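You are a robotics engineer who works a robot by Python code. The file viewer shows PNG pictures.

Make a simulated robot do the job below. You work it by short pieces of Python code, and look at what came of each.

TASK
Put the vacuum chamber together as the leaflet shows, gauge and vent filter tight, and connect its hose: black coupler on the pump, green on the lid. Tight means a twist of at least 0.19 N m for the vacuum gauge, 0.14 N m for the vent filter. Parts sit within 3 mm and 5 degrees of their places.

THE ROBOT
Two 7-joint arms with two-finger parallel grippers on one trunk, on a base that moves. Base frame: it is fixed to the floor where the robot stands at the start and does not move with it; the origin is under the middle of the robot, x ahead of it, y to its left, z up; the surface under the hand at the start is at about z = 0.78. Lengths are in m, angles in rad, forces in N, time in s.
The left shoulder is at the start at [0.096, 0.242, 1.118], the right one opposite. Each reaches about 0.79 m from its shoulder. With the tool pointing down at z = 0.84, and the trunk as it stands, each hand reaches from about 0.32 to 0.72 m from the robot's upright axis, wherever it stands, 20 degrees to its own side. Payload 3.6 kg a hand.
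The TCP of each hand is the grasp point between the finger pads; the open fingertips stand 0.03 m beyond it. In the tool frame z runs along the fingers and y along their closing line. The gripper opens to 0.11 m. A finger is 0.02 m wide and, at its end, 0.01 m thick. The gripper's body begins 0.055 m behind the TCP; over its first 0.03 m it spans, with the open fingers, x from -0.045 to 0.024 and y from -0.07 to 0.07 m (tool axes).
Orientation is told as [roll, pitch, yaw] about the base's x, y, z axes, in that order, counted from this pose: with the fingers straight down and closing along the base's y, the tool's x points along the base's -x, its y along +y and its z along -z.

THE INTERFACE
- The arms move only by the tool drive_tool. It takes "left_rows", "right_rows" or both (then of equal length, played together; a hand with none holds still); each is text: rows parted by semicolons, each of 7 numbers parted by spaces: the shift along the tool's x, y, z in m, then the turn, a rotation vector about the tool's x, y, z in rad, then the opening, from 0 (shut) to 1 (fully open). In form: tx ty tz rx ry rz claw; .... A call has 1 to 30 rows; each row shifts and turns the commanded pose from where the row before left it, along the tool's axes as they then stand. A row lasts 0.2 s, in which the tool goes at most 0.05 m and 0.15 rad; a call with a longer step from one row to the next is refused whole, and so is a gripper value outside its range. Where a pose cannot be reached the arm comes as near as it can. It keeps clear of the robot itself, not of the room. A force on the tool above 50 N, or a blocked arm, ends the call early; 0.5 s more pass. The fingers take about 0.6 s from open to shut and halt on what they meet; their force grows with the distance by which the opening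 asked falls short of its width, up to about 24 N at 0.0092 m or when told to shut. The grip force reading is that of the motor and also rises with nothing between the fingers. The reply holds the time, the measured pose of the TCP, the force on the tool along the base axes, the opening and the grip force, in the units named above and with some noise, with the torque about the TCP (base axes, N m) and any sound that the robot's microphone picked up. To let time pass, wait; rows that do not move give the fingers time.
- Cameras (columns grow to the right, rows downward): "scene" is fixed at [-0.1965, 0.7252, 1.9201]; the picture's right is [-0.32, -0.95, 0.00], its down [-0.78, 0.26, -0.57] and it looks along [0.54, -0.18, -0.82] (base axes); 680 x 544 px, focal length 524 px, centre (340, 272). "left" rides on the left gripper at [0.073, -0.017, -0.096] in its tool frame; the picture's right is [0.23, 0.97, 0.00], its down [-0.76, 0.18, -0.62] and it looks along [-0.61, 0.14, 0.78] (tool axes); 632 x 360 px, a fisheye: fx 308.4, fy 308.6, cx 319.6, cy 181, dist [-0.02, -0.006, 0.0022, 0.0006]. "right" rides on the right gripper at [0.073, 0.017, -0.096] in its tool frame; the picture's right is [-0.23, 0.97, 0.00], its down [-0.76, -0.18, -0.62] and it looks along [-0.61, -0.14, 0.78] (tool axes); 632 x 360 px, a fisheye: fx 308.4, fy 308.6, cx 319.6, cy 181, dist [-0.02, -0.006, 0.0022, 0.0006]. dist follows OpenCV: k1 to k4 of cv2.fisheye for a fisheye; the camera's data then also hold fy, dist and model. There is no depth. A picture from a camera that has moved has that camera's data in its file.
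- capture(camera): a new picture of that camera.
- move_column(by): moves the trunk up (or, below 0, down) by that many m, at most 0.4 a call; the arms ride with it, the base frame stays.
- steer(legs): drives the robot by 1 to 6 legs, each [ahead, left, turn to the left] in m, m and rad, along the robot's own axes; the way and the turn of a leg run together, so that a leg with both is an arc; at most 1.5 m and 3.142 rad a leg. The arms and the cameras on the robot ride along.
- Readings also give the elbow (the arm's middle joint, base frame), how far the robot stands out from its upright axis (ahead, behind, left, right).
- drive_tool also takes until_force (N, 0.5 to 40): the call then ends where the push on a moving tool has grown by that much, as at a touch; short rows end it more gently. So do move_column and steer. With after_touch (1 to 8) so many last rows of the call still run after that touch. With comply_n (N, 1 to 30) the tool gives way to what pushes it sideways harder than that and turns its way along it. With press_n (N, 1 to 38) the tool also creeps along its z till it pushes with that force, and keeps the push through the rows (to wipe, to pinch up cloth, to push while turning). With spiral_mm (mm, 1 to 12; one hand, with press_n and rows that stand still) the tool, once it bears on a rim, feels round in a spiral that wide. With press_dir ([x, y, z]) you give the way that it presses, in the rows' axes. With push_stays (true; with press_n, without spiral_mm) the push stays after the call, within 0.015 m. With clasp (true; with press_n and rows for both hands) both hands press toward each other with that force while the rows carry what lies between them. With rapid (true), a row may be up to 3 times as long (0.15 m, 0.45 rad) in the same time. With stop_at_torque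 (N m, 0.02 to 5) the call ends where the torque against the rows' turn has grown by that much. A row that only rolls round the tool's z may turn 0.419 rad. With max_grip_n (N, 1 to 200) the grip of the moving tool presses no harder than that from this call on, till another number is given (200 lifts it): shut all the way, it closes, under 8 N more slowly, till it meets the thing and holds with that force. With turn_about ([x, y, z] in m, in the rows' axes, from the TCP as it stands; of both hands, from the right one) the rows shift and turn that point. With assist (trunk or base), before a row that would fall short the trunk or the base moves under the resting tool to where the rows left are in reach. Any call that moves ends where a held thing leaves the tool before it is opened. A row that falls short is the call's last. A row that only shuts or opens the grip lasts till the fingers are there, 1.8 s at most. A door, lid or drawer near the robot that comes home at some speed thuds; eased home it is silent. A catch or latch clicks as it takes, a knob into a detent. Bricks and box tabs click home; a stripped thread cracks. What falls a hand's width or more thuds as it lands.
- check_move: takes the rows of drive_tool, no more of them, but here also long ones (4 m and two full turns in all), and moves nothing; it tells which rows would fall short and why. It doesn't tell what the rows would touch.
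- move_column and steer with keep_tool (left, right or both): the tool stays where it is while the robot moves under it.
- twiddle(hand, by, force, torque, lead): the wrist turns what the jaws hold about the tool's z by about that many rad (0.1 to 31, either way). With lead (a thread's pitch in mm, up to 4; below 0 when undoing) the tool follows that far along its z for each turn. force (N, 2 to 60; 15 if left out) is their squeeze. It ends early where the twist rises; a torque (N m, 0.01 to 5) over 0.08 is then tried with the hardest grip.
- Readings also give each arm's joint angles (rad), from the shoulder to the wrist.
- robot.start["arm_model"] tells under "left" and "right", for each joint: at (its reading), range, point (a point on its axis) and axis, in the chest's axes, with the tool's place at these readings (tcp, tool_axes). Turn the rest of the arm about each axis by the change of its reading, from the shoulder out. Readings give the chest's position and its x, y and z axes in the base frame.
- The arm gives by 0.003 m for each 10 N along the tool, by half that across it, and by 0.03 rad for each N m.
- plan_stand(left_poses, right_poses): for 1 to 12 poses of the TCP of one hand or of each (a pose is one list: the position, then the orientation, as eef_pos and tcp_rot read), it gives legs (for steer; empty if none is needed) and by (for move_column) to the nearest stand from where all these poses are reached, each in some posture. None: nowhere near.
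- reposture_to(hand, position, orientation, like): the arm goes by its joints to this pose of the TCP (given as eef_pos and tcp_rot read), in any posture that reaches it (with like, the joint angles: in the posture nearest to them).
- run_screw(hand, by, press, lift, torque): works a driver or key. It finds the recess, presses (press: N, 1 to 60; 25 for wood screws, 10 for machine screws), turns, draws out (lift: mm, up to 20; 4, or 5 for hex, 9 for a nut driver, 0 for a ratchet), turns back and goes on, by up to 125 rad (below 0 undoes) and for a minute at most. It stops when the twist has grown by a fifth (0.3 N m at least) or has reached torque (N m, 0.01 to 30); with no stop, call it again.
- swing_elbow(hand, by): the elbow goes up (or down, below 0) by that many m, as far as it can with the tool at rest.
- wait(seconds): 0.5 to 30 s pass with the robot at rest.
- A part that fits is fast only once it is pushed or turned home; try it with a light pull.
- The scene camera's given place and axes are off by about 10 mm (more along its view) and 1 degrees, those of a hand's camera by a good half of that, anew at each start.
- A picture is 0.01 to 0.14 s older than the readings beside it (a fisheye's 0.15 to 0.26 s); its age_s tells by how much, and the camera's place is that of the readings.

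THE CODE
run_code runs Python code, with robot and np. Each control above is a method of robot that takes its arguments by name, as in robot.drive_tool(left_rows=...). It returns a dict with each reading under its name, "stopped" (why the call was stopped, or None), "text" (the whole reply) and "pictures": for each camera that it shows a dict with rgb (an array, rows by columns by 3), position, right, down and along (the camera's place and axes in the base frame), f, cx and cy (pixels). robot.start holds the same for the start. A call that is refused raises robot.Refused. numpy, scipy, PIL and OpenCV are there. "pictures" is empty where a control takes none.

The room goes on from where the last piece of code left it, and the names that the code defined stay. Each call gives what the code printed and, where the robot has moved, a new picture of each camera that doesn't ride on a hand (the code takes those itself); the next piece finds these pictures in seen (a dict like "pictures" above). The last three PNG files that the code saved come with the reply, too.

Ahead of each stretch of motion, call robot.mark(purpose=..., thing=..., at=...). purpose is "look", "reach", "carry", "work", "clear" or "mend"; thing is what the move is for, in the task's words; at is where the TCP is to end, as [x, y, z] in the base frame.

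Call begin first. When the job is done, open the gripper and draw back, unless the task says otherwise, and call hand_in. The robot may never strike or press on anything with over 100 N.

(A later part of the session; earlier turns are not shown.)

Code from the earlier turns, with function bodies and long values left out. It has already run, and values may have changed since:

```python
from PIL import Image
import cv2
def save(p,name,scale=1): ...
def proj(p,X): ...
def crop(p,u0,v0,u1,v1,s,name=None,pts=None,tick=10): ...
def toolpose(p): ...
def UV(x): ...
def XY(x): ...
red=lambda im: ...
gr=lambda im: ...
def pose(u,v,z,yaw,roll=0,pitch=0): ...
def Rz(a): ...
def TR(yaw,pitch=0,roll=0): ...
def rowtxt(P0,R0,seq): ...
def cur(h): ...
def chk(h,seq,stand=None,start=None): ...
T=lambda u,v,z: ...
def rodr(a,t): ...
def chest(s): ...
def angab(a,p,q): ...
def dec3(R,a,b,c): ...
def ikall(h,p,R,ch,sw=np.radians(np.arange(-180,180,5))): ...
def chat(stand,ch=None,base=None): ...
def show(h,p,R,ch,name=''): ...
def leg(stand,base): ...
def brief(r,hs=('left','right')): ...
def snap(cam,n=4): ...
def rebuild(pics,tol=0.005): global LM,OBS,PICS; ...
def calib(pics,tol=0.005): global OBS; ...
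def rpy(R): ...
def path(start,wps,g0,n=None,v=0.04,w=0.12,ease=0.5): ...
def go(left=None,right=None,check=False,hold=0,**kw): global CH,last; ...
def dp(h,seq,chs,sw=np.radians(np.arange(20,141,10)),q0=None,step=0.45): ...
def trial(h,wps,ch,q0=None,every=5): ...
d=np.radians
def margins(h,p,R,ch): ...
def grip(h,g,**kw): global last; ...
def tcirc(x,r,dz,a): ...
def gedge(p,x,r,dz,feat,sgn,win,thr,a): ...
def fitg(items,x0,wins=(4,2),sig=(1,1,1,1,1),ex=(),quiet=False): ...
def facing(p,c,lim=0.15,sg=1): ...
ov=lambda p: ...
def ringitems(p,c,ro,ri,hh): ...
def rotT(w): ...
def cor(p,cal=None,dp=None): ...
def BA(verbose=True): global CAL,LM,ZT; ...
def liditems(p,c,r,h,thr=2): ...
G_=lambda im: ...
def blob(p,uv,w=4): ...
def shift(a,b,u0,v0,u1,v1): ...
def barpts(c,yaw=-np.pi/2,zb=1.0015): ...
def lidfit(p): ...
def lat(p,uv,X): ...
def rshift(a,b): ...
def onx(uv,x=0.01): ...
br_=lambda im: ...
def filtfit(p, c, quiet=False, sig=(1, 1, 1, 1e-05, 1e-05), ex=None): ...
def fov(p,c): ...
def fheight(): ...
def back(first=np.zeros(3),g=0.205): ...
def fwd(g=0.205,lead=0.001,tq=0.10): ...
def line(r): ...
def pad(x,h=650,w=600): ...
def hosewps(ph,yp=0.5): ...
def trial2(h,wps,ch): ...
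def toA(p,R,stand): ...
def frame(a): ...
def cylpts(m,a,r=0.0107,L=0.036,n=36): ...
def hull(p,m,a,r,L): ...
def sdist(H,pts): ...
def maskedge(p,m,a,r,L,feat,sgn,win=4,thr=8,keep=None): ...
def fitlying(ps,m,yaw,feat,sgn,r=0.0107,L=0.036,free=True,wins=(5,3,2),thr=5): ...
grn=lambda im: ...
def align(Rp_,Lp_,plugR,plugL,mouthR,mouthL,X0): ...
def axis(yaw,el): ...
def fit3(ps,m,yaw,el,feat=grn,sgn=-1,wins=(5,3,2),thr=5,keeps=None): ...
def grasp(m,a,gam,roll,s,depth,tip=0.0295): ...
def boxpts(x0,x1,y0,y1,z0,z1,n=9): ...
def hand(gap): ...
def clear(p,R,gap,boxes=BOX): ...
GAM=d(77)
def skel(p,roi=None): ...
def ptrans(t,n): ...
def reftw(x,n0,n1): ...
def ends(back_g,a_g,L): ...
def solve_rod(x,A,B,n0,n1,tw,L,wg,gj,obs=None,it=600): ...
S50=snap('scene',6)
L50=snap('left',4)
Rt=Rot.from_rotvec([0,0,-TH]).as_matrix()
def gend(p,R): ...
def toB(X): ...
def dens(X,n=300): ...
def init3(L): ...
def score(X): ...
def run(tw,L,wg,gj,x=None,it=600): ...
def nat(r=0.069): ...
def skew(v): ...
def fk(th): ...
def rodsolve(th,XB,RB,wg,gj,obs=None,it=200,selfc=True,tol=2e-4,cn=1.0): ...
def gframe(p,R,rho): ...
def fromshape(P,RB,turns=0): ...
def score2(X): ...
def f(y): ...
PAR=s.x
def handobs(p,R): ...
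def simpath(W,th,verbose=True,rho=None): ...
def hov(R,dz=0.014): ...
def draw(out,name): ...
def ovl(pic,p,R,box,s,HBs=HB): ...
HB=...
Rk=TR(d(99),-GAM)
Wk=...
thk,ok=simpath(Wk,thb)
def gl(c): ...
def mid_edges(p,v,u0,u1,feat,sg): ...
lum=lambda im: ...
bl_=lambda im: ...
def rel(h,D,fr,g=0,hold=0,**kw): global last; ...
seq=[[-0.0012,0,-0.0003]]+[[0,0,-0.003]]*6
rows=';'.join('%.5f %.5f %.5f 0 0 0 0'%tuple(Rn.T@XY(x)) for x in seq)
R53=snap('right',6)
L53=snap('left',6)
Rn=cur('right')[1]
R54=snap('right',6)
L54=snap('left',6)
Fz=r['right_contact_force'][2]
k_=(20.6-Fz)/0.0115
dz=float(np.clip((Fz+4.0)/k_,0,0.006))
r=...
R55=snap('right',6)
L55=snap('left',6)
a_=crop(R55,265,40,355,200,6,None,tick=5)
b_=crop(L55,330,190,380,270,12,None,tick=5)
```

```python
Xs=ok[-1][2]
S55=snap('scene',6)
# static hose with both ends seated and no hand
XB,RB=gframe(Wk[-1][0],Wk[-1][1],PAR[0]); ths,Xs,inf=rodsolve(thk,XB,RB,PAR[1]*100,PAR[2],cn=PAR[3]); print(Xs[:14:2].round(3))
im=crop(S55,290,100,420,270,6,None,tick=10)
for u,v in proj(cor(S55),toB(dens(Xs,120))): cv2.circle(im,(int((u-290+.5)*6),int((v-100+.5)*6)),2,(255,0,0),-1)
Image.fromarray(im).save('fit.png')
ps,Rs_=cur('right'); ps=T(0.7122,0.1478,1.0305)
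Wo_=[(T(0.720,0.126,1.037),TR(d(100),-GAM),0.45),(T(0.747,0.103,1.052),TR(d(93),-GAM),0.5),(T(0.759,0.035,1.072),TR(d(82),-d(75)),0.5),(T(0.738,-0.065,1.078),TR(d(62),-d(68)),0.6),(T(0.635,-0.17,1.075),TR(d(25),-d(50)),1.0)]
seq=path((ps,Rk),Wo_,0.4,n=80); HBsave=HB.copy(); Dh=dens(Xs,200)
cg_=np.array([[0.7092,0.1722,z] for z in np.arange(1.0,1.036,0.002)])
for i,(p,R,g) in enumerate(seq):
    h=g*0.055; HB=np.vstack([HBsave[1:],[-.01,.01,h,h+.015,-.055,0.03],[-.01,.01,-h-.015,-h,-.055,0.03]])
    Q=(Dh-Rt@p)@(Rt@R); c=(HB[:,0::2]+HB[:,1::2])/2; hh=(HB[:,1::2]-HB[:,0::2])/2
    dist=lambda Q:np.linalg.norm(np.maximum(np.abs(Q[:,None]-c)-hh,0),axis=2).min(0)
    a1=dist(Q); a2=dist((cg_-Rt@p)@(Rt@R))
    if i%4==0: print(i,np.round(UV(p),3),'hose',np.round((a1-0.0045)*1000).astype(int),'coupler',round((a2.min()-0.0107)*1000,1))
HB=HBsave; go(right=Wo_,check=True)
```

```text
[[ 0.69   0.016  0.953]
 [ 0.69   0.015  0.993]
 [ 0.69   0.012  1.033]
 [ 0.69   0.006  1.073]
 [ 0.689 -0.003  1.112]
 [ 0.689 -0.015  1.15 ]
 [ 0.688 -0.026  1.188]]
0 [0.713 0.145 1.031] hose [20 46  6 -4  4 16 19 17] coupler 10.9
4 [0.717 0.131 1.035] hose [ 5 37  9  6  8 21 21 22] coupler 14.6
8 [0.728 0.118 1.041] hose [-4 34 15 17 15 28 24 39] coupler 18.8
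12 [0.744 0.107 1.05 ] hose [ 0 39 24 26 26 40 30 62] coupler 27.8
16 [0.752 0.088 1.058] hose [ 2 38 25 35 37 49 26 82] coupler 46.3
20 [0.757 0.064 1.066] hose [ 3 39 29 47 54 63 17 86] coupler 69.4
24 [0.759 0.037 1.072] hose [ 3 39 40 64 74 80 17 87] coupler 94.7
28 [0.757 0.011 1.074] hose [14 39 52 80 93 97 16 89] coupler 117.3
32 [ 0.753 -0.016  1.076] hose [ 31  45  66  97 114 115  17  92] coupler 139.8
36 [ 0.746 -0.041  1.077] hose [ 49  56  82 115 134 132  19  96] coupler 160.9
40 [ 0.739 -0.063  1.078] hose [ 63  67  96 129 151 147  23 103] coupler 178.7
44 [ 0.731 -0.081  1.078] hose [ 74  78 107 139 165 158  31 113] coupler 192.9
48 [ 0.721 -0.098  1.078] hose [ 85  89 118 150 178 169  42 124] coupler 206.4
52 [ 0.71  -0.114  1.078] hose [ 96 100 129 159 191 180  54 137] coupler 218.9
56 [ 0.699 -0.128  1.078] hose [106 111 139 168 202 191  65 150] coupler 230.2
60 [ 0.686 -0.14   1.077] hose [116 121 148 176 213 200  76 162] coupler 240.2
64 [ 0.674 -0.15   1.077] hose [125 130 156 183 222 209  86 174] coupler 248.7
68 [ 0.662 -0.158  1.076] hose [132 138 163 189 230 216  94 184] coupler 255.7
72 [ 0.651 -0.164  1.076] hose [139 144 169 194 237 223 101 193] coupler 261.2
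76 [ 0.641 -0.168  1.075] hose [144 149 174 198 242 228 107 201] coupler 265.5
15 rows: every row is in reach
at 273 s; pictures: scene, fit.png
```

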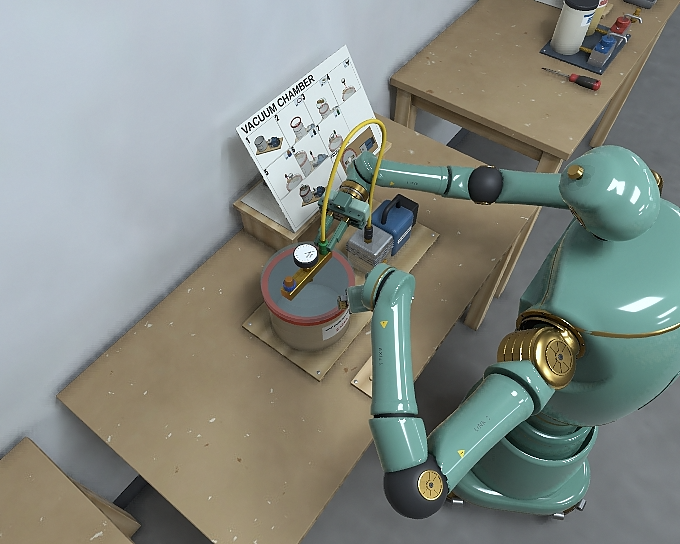

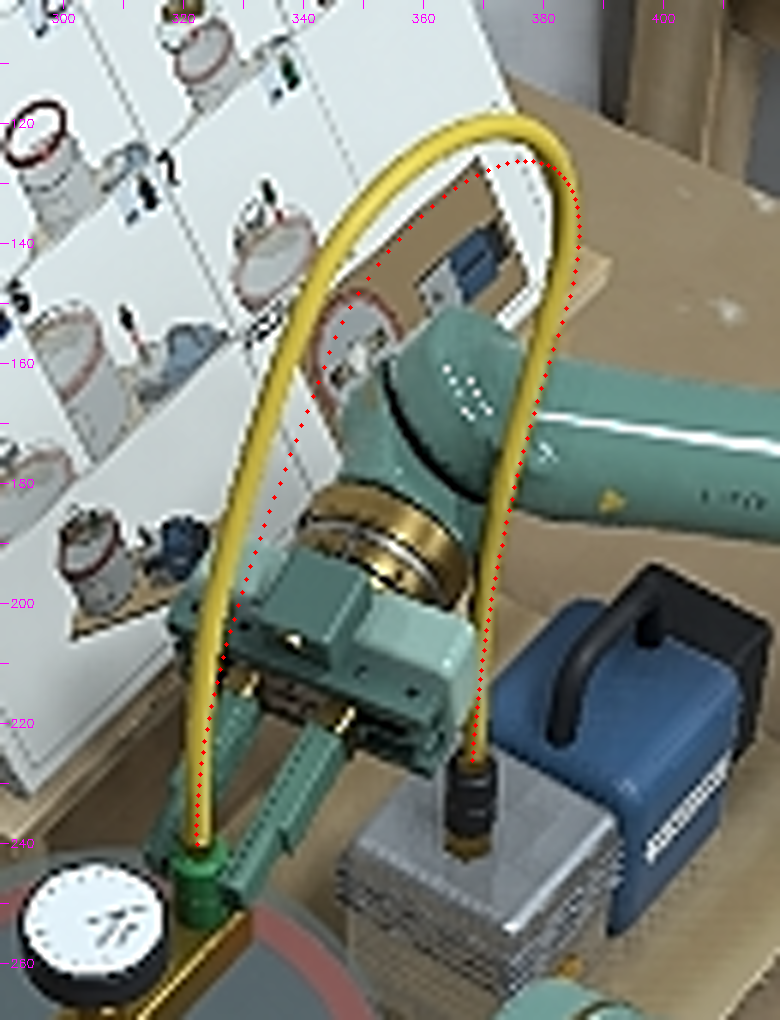

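```python
Wo_=[(T(0.725,0.131,1.036),TR(d(99),-GAM),0.45),(T(0.755,0.110,1.050),TR(d(92),-GAM),0.45),(T(0.768,0.04,1.070),TR(d(83),-d(75)),0.45),(T(0.742,-0.065,1.078),TR(d(62),-d(68)),0.55),(T(0.635,-0.17,1.075),TR(d(25),-d(50)),1.0)]
seq=path((ps,Rk),Wo_,0.45,n=120); mh=9; mc=9
for p,R,g in seq:
    h=g*0.055; B_=np.vstack([HB[1:4],HB[5:],[-.01,.01,h,h+.015,-.055,0.03],[-.01,.01,-h-.015,-h,-.055,0.03]]); c=(B_[:,0::2]+B_[:,1::2])/2; hh=(B_[:,1::2]-B_[:,0::2])/2
    dist=lambda P_:np.linalg.norm(np.maximum(np.abs(((P_-Rt@p)@(Rt@R))[:,None]-c)-hh,0),axis=2).min(0)
    mh=min(mh,dist(Dh)[0]-0.0045); mc=min(mc,dist(cg_).min()-0.0107)
print('body-hose',mh,'fingers-coupler',mc)
go(right=Wo_,check=True)
if mh>0.003 and mc>0.006:
    robot.mark(purpose='clear',thing='green coupler',at=[float(x) for x in Wo_[-1][0]])
    grip('right',0.45)
    r=go(right=Wo_,v=0.032,w=0.12,ease=0.9,hold=1)
    R56=snap('right',6); L56=snap('left',8); S56=snap('scene',8)
    save(R56,'r.png',2); save(L56,'l.png',2); crop(S56,230,100,450,360,4,'s.png',tick=20)
```

```text
body-hose -0.0001590316154383058 fingers-coupler 0.008854203825578067
15 rows: every row is in reach
at 273 s; pictures: scene
```

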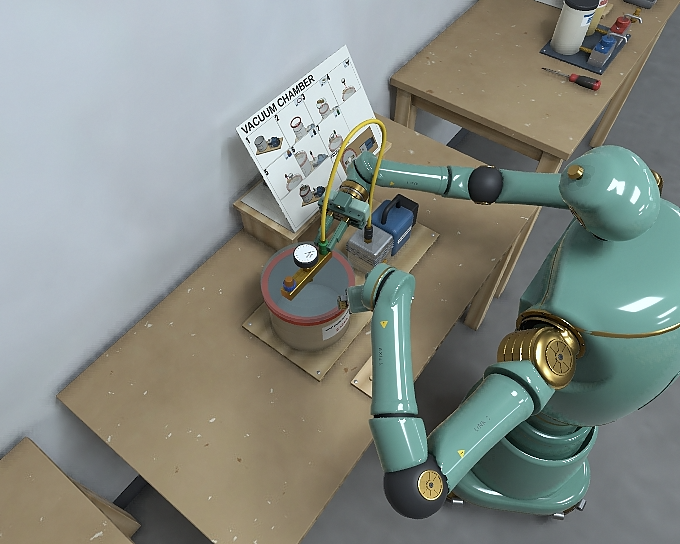

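```python
Wo_=[(T(0.729,0.134,1.037),TR(d(98.5),-GAM),0.5),(T(0.757,0.117,1.050),TR(d(92),-GAM),0.5),(T(0.769,0.045,1.070),TR(d(83),-d(75)),0.5),(T(0.742,-0.065,1.078),TR(d(62),-d(68)),0.55),(T(0.635,-0.17,1.075),TR(d(25),-d(50)),1.0)]
seq=path((ps,Rk),Wo_,0.5,n=120); mh=9; mc=9
for p,R,g in seq:
    h=g*0.055; B_=np.vstack([HB[1:4],HB[5:],[-.01,.01,h,h+.015,-.055,0.03],[-.01,.01,-h-.015,-h,-.055,0.03]]); c=(B_[:,0::2]+B_[:,1::2])/2; hh=(B_[:,1::2]-B_[:,0::2])/2
    dist=lambda P_:np.linalg.norm(np.maximum(np.abs(((P_-Rt@p)@(Rt@R))[:,None]-c)-hh,0),axis=2).min(0)
    mh=min(mh,dist(Dh)[0]-0.0045); mc=min(mc,dist(cg_).min()-0.0107)
print('body-hose',mh,'fingers-coupler',mc)
okk=robot.check_move(right_rows=rowtxt(*cur('right'),path(cur('right'),Wo_,0.5,v=0.03,w=0.12,ease=0.9)))['text']; print(okk)
if mh>0.003 and mc>0.005 and okk=='every row is in reach':
    robot.mark(purpose='clear',thing='green coupler',at=[float(x) for x in Wo_[-1][0]])
    grip('right',0.5)
    r=go(right=Wo_,v=0.03,w=0.12,ease=0.9,hold=1)
    R56=snap('right',6); L56=snap('left',8); S56=snap('scene',8)
    save(R56,'r.png',2); save(L56,'l.png',2); crop(S56,230,100,450,360,4,'s.png',tick=20)
```

```text
body-hose 0.005597952910391775 fingers-coupler 0.005212212009002451
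every row is in reach
t 274.6 stopped None {}
  right [0.7128 0.1473 1.0288] rot [ 0.028 -1.342  1.692] F [ 0.1  0.4 -0.7] M [ 0.   -0.01 -0.03] gap 0.0551 grip 0.0 q [1.449, -0.19, -0.826, 0.7, 2.316, -1.333, -0.852]
t 278.8 stopped None {}
  right [ 0.6362 -0.1723  1.0739] rot [-0.004 -0.877  0.44 ] F [-0.8 -0.7  0.5] M [0.03 0.02 0.03] gap 0.1083 grip 0.2 q [1.719, 0.883, -1.197, 2.272, 1.503, -1.573, 1.421]
   at [ 0.6355 -0.1734  1.0753] err mm [ 0.5 -3.4  0.3] rot err [-0.001 -0.006  0.002]
at 279 s; pictures: scene, r.png, l.png, s.png
```

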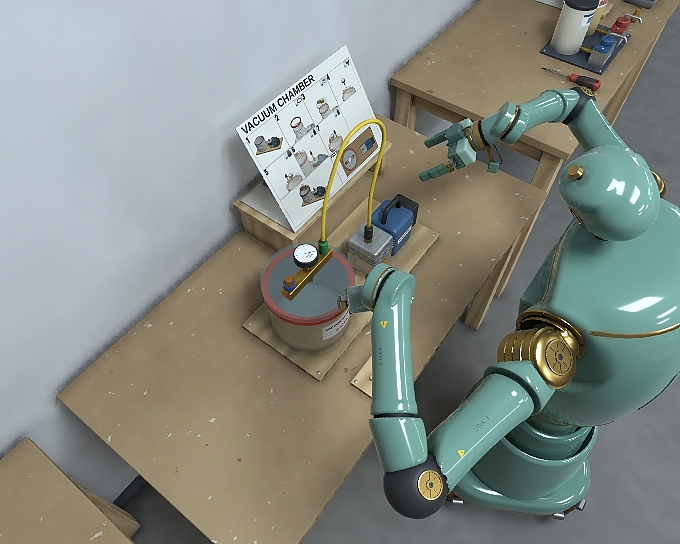

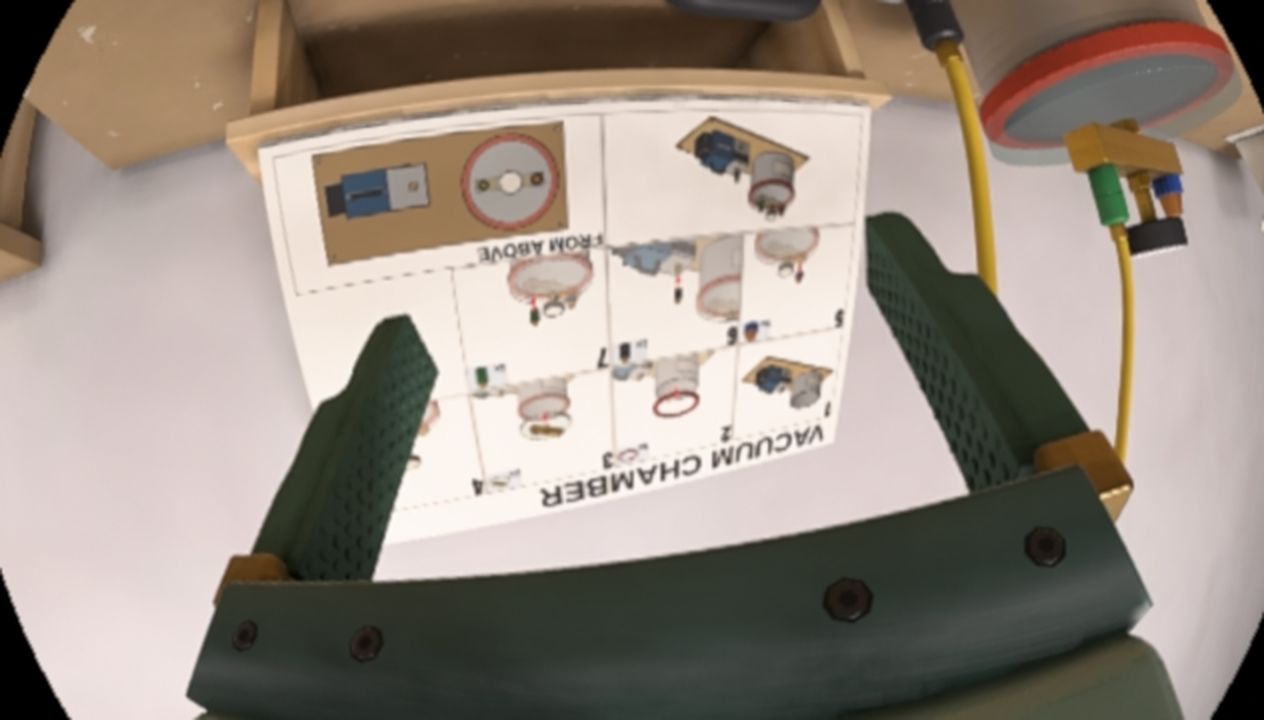

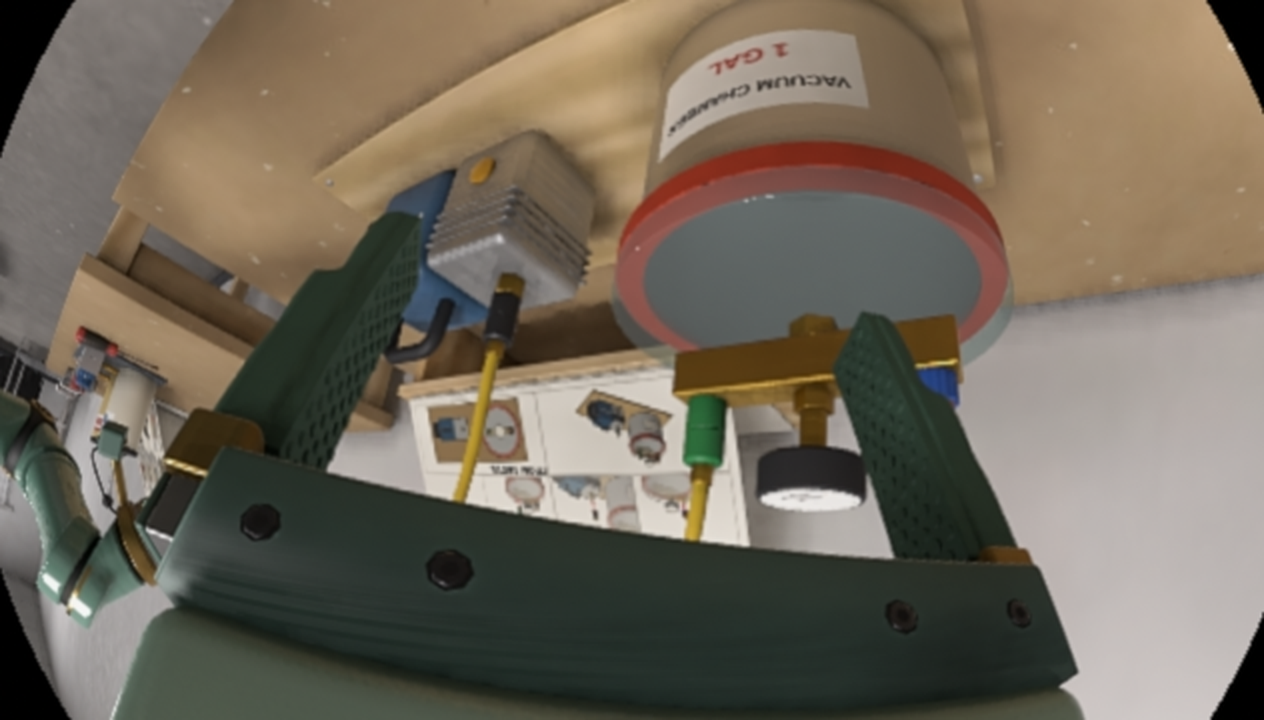

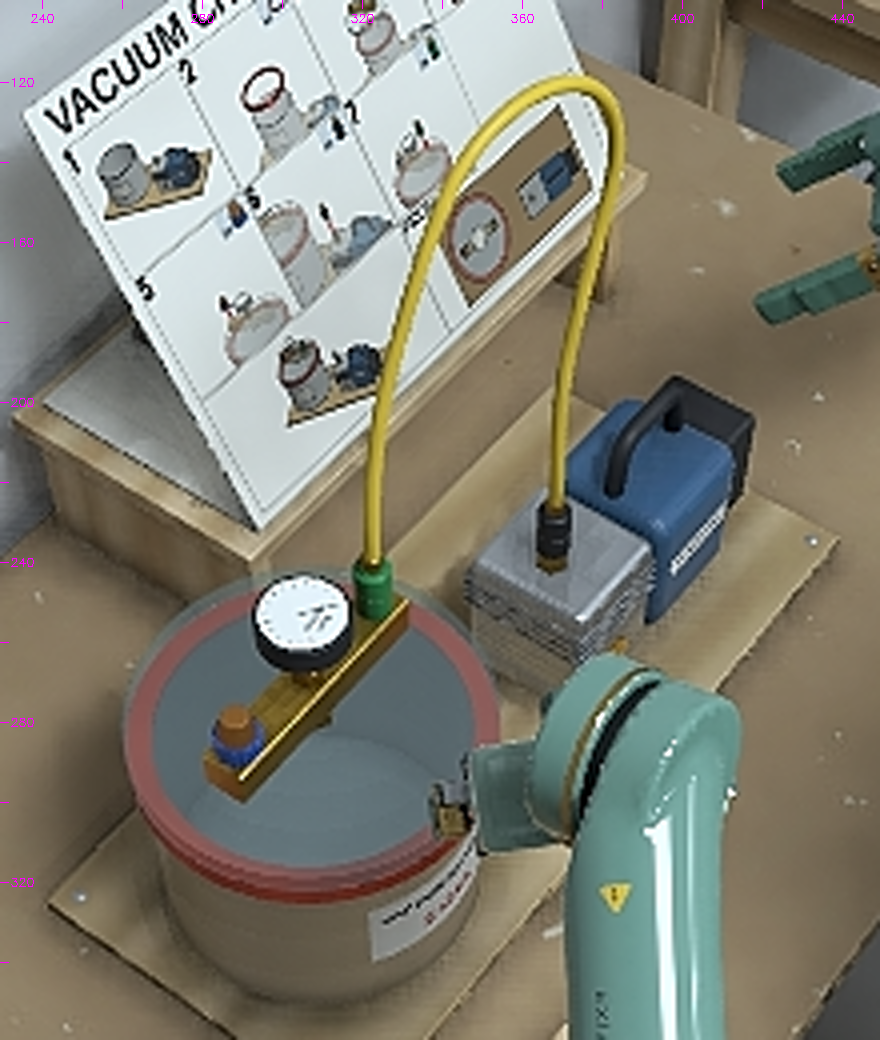

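```python
for nm,b in dict(label=(340,10,435,70),ring_l=(303,85,345,160),ring_r=(470,85,512,150),gauge=(378,195,420,258),bar=(365,160,415,192),black=(238,132,266,175),pump=(222,62,295,130)).items():
    print('L',nm,shift(L50,L56,*b))
for nm,b in dict(gauge=(292,243,316,270),filt=(279,274,298,300),lidedge=(258,270,300,326),black=(361,226,376,245),label=(318,322,345,342),leaflet=(245,125,300,200)).items():
    print('S',nm,shift(S50,S56,*b))
a_=crop(L56,225,120,490,275,5,None,tick=0); Image.fromarray(a_[::-1,::-1].copy()).save('fin.png')
a_=crop(R56,480,0,632,140,7,None,tick=0); Image.fromarray(a_[::-1,::-1].copy()).save('fin2.png')
```

```text
L label [-0.06  0.09]
L ring_l [-0.02  0.09]
L ring_r [-0.09  0.09]
L gauge [-0.08 -0.  ]
L bar [0.12 0.02]
L black [ 0.01 -0.  ]
L pump [ 0.01 -0.07]
S gauge [0.02 0.02]
S filt [ 0.01 -0.03]
S lidedge [0.01 0.02]
S black [ 0.03 -0.11]
S label [ 0.03 -0.07]
S leaflet [-0.03  0.01]
at 279 s; pictures: fin.png, fin2.png
```

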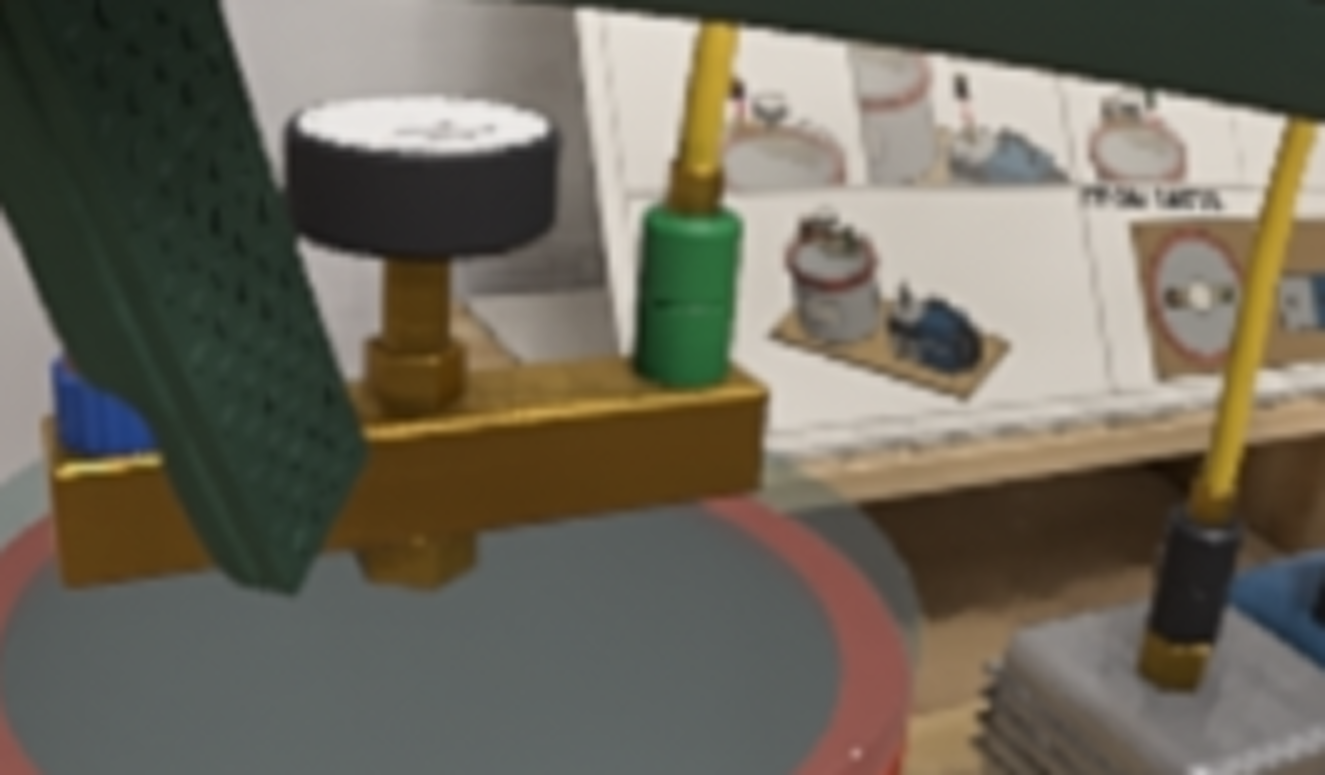

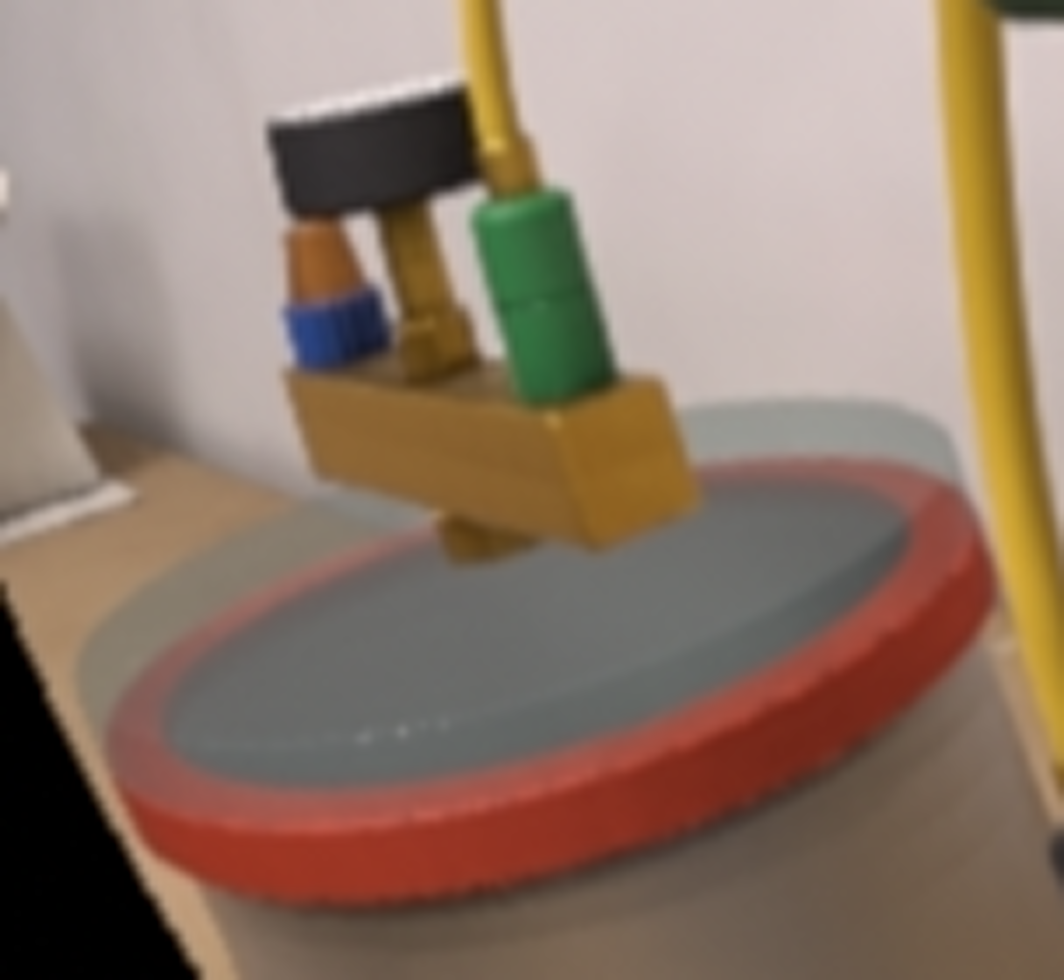

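Request:
hand_in()

```text
Handed in.
```

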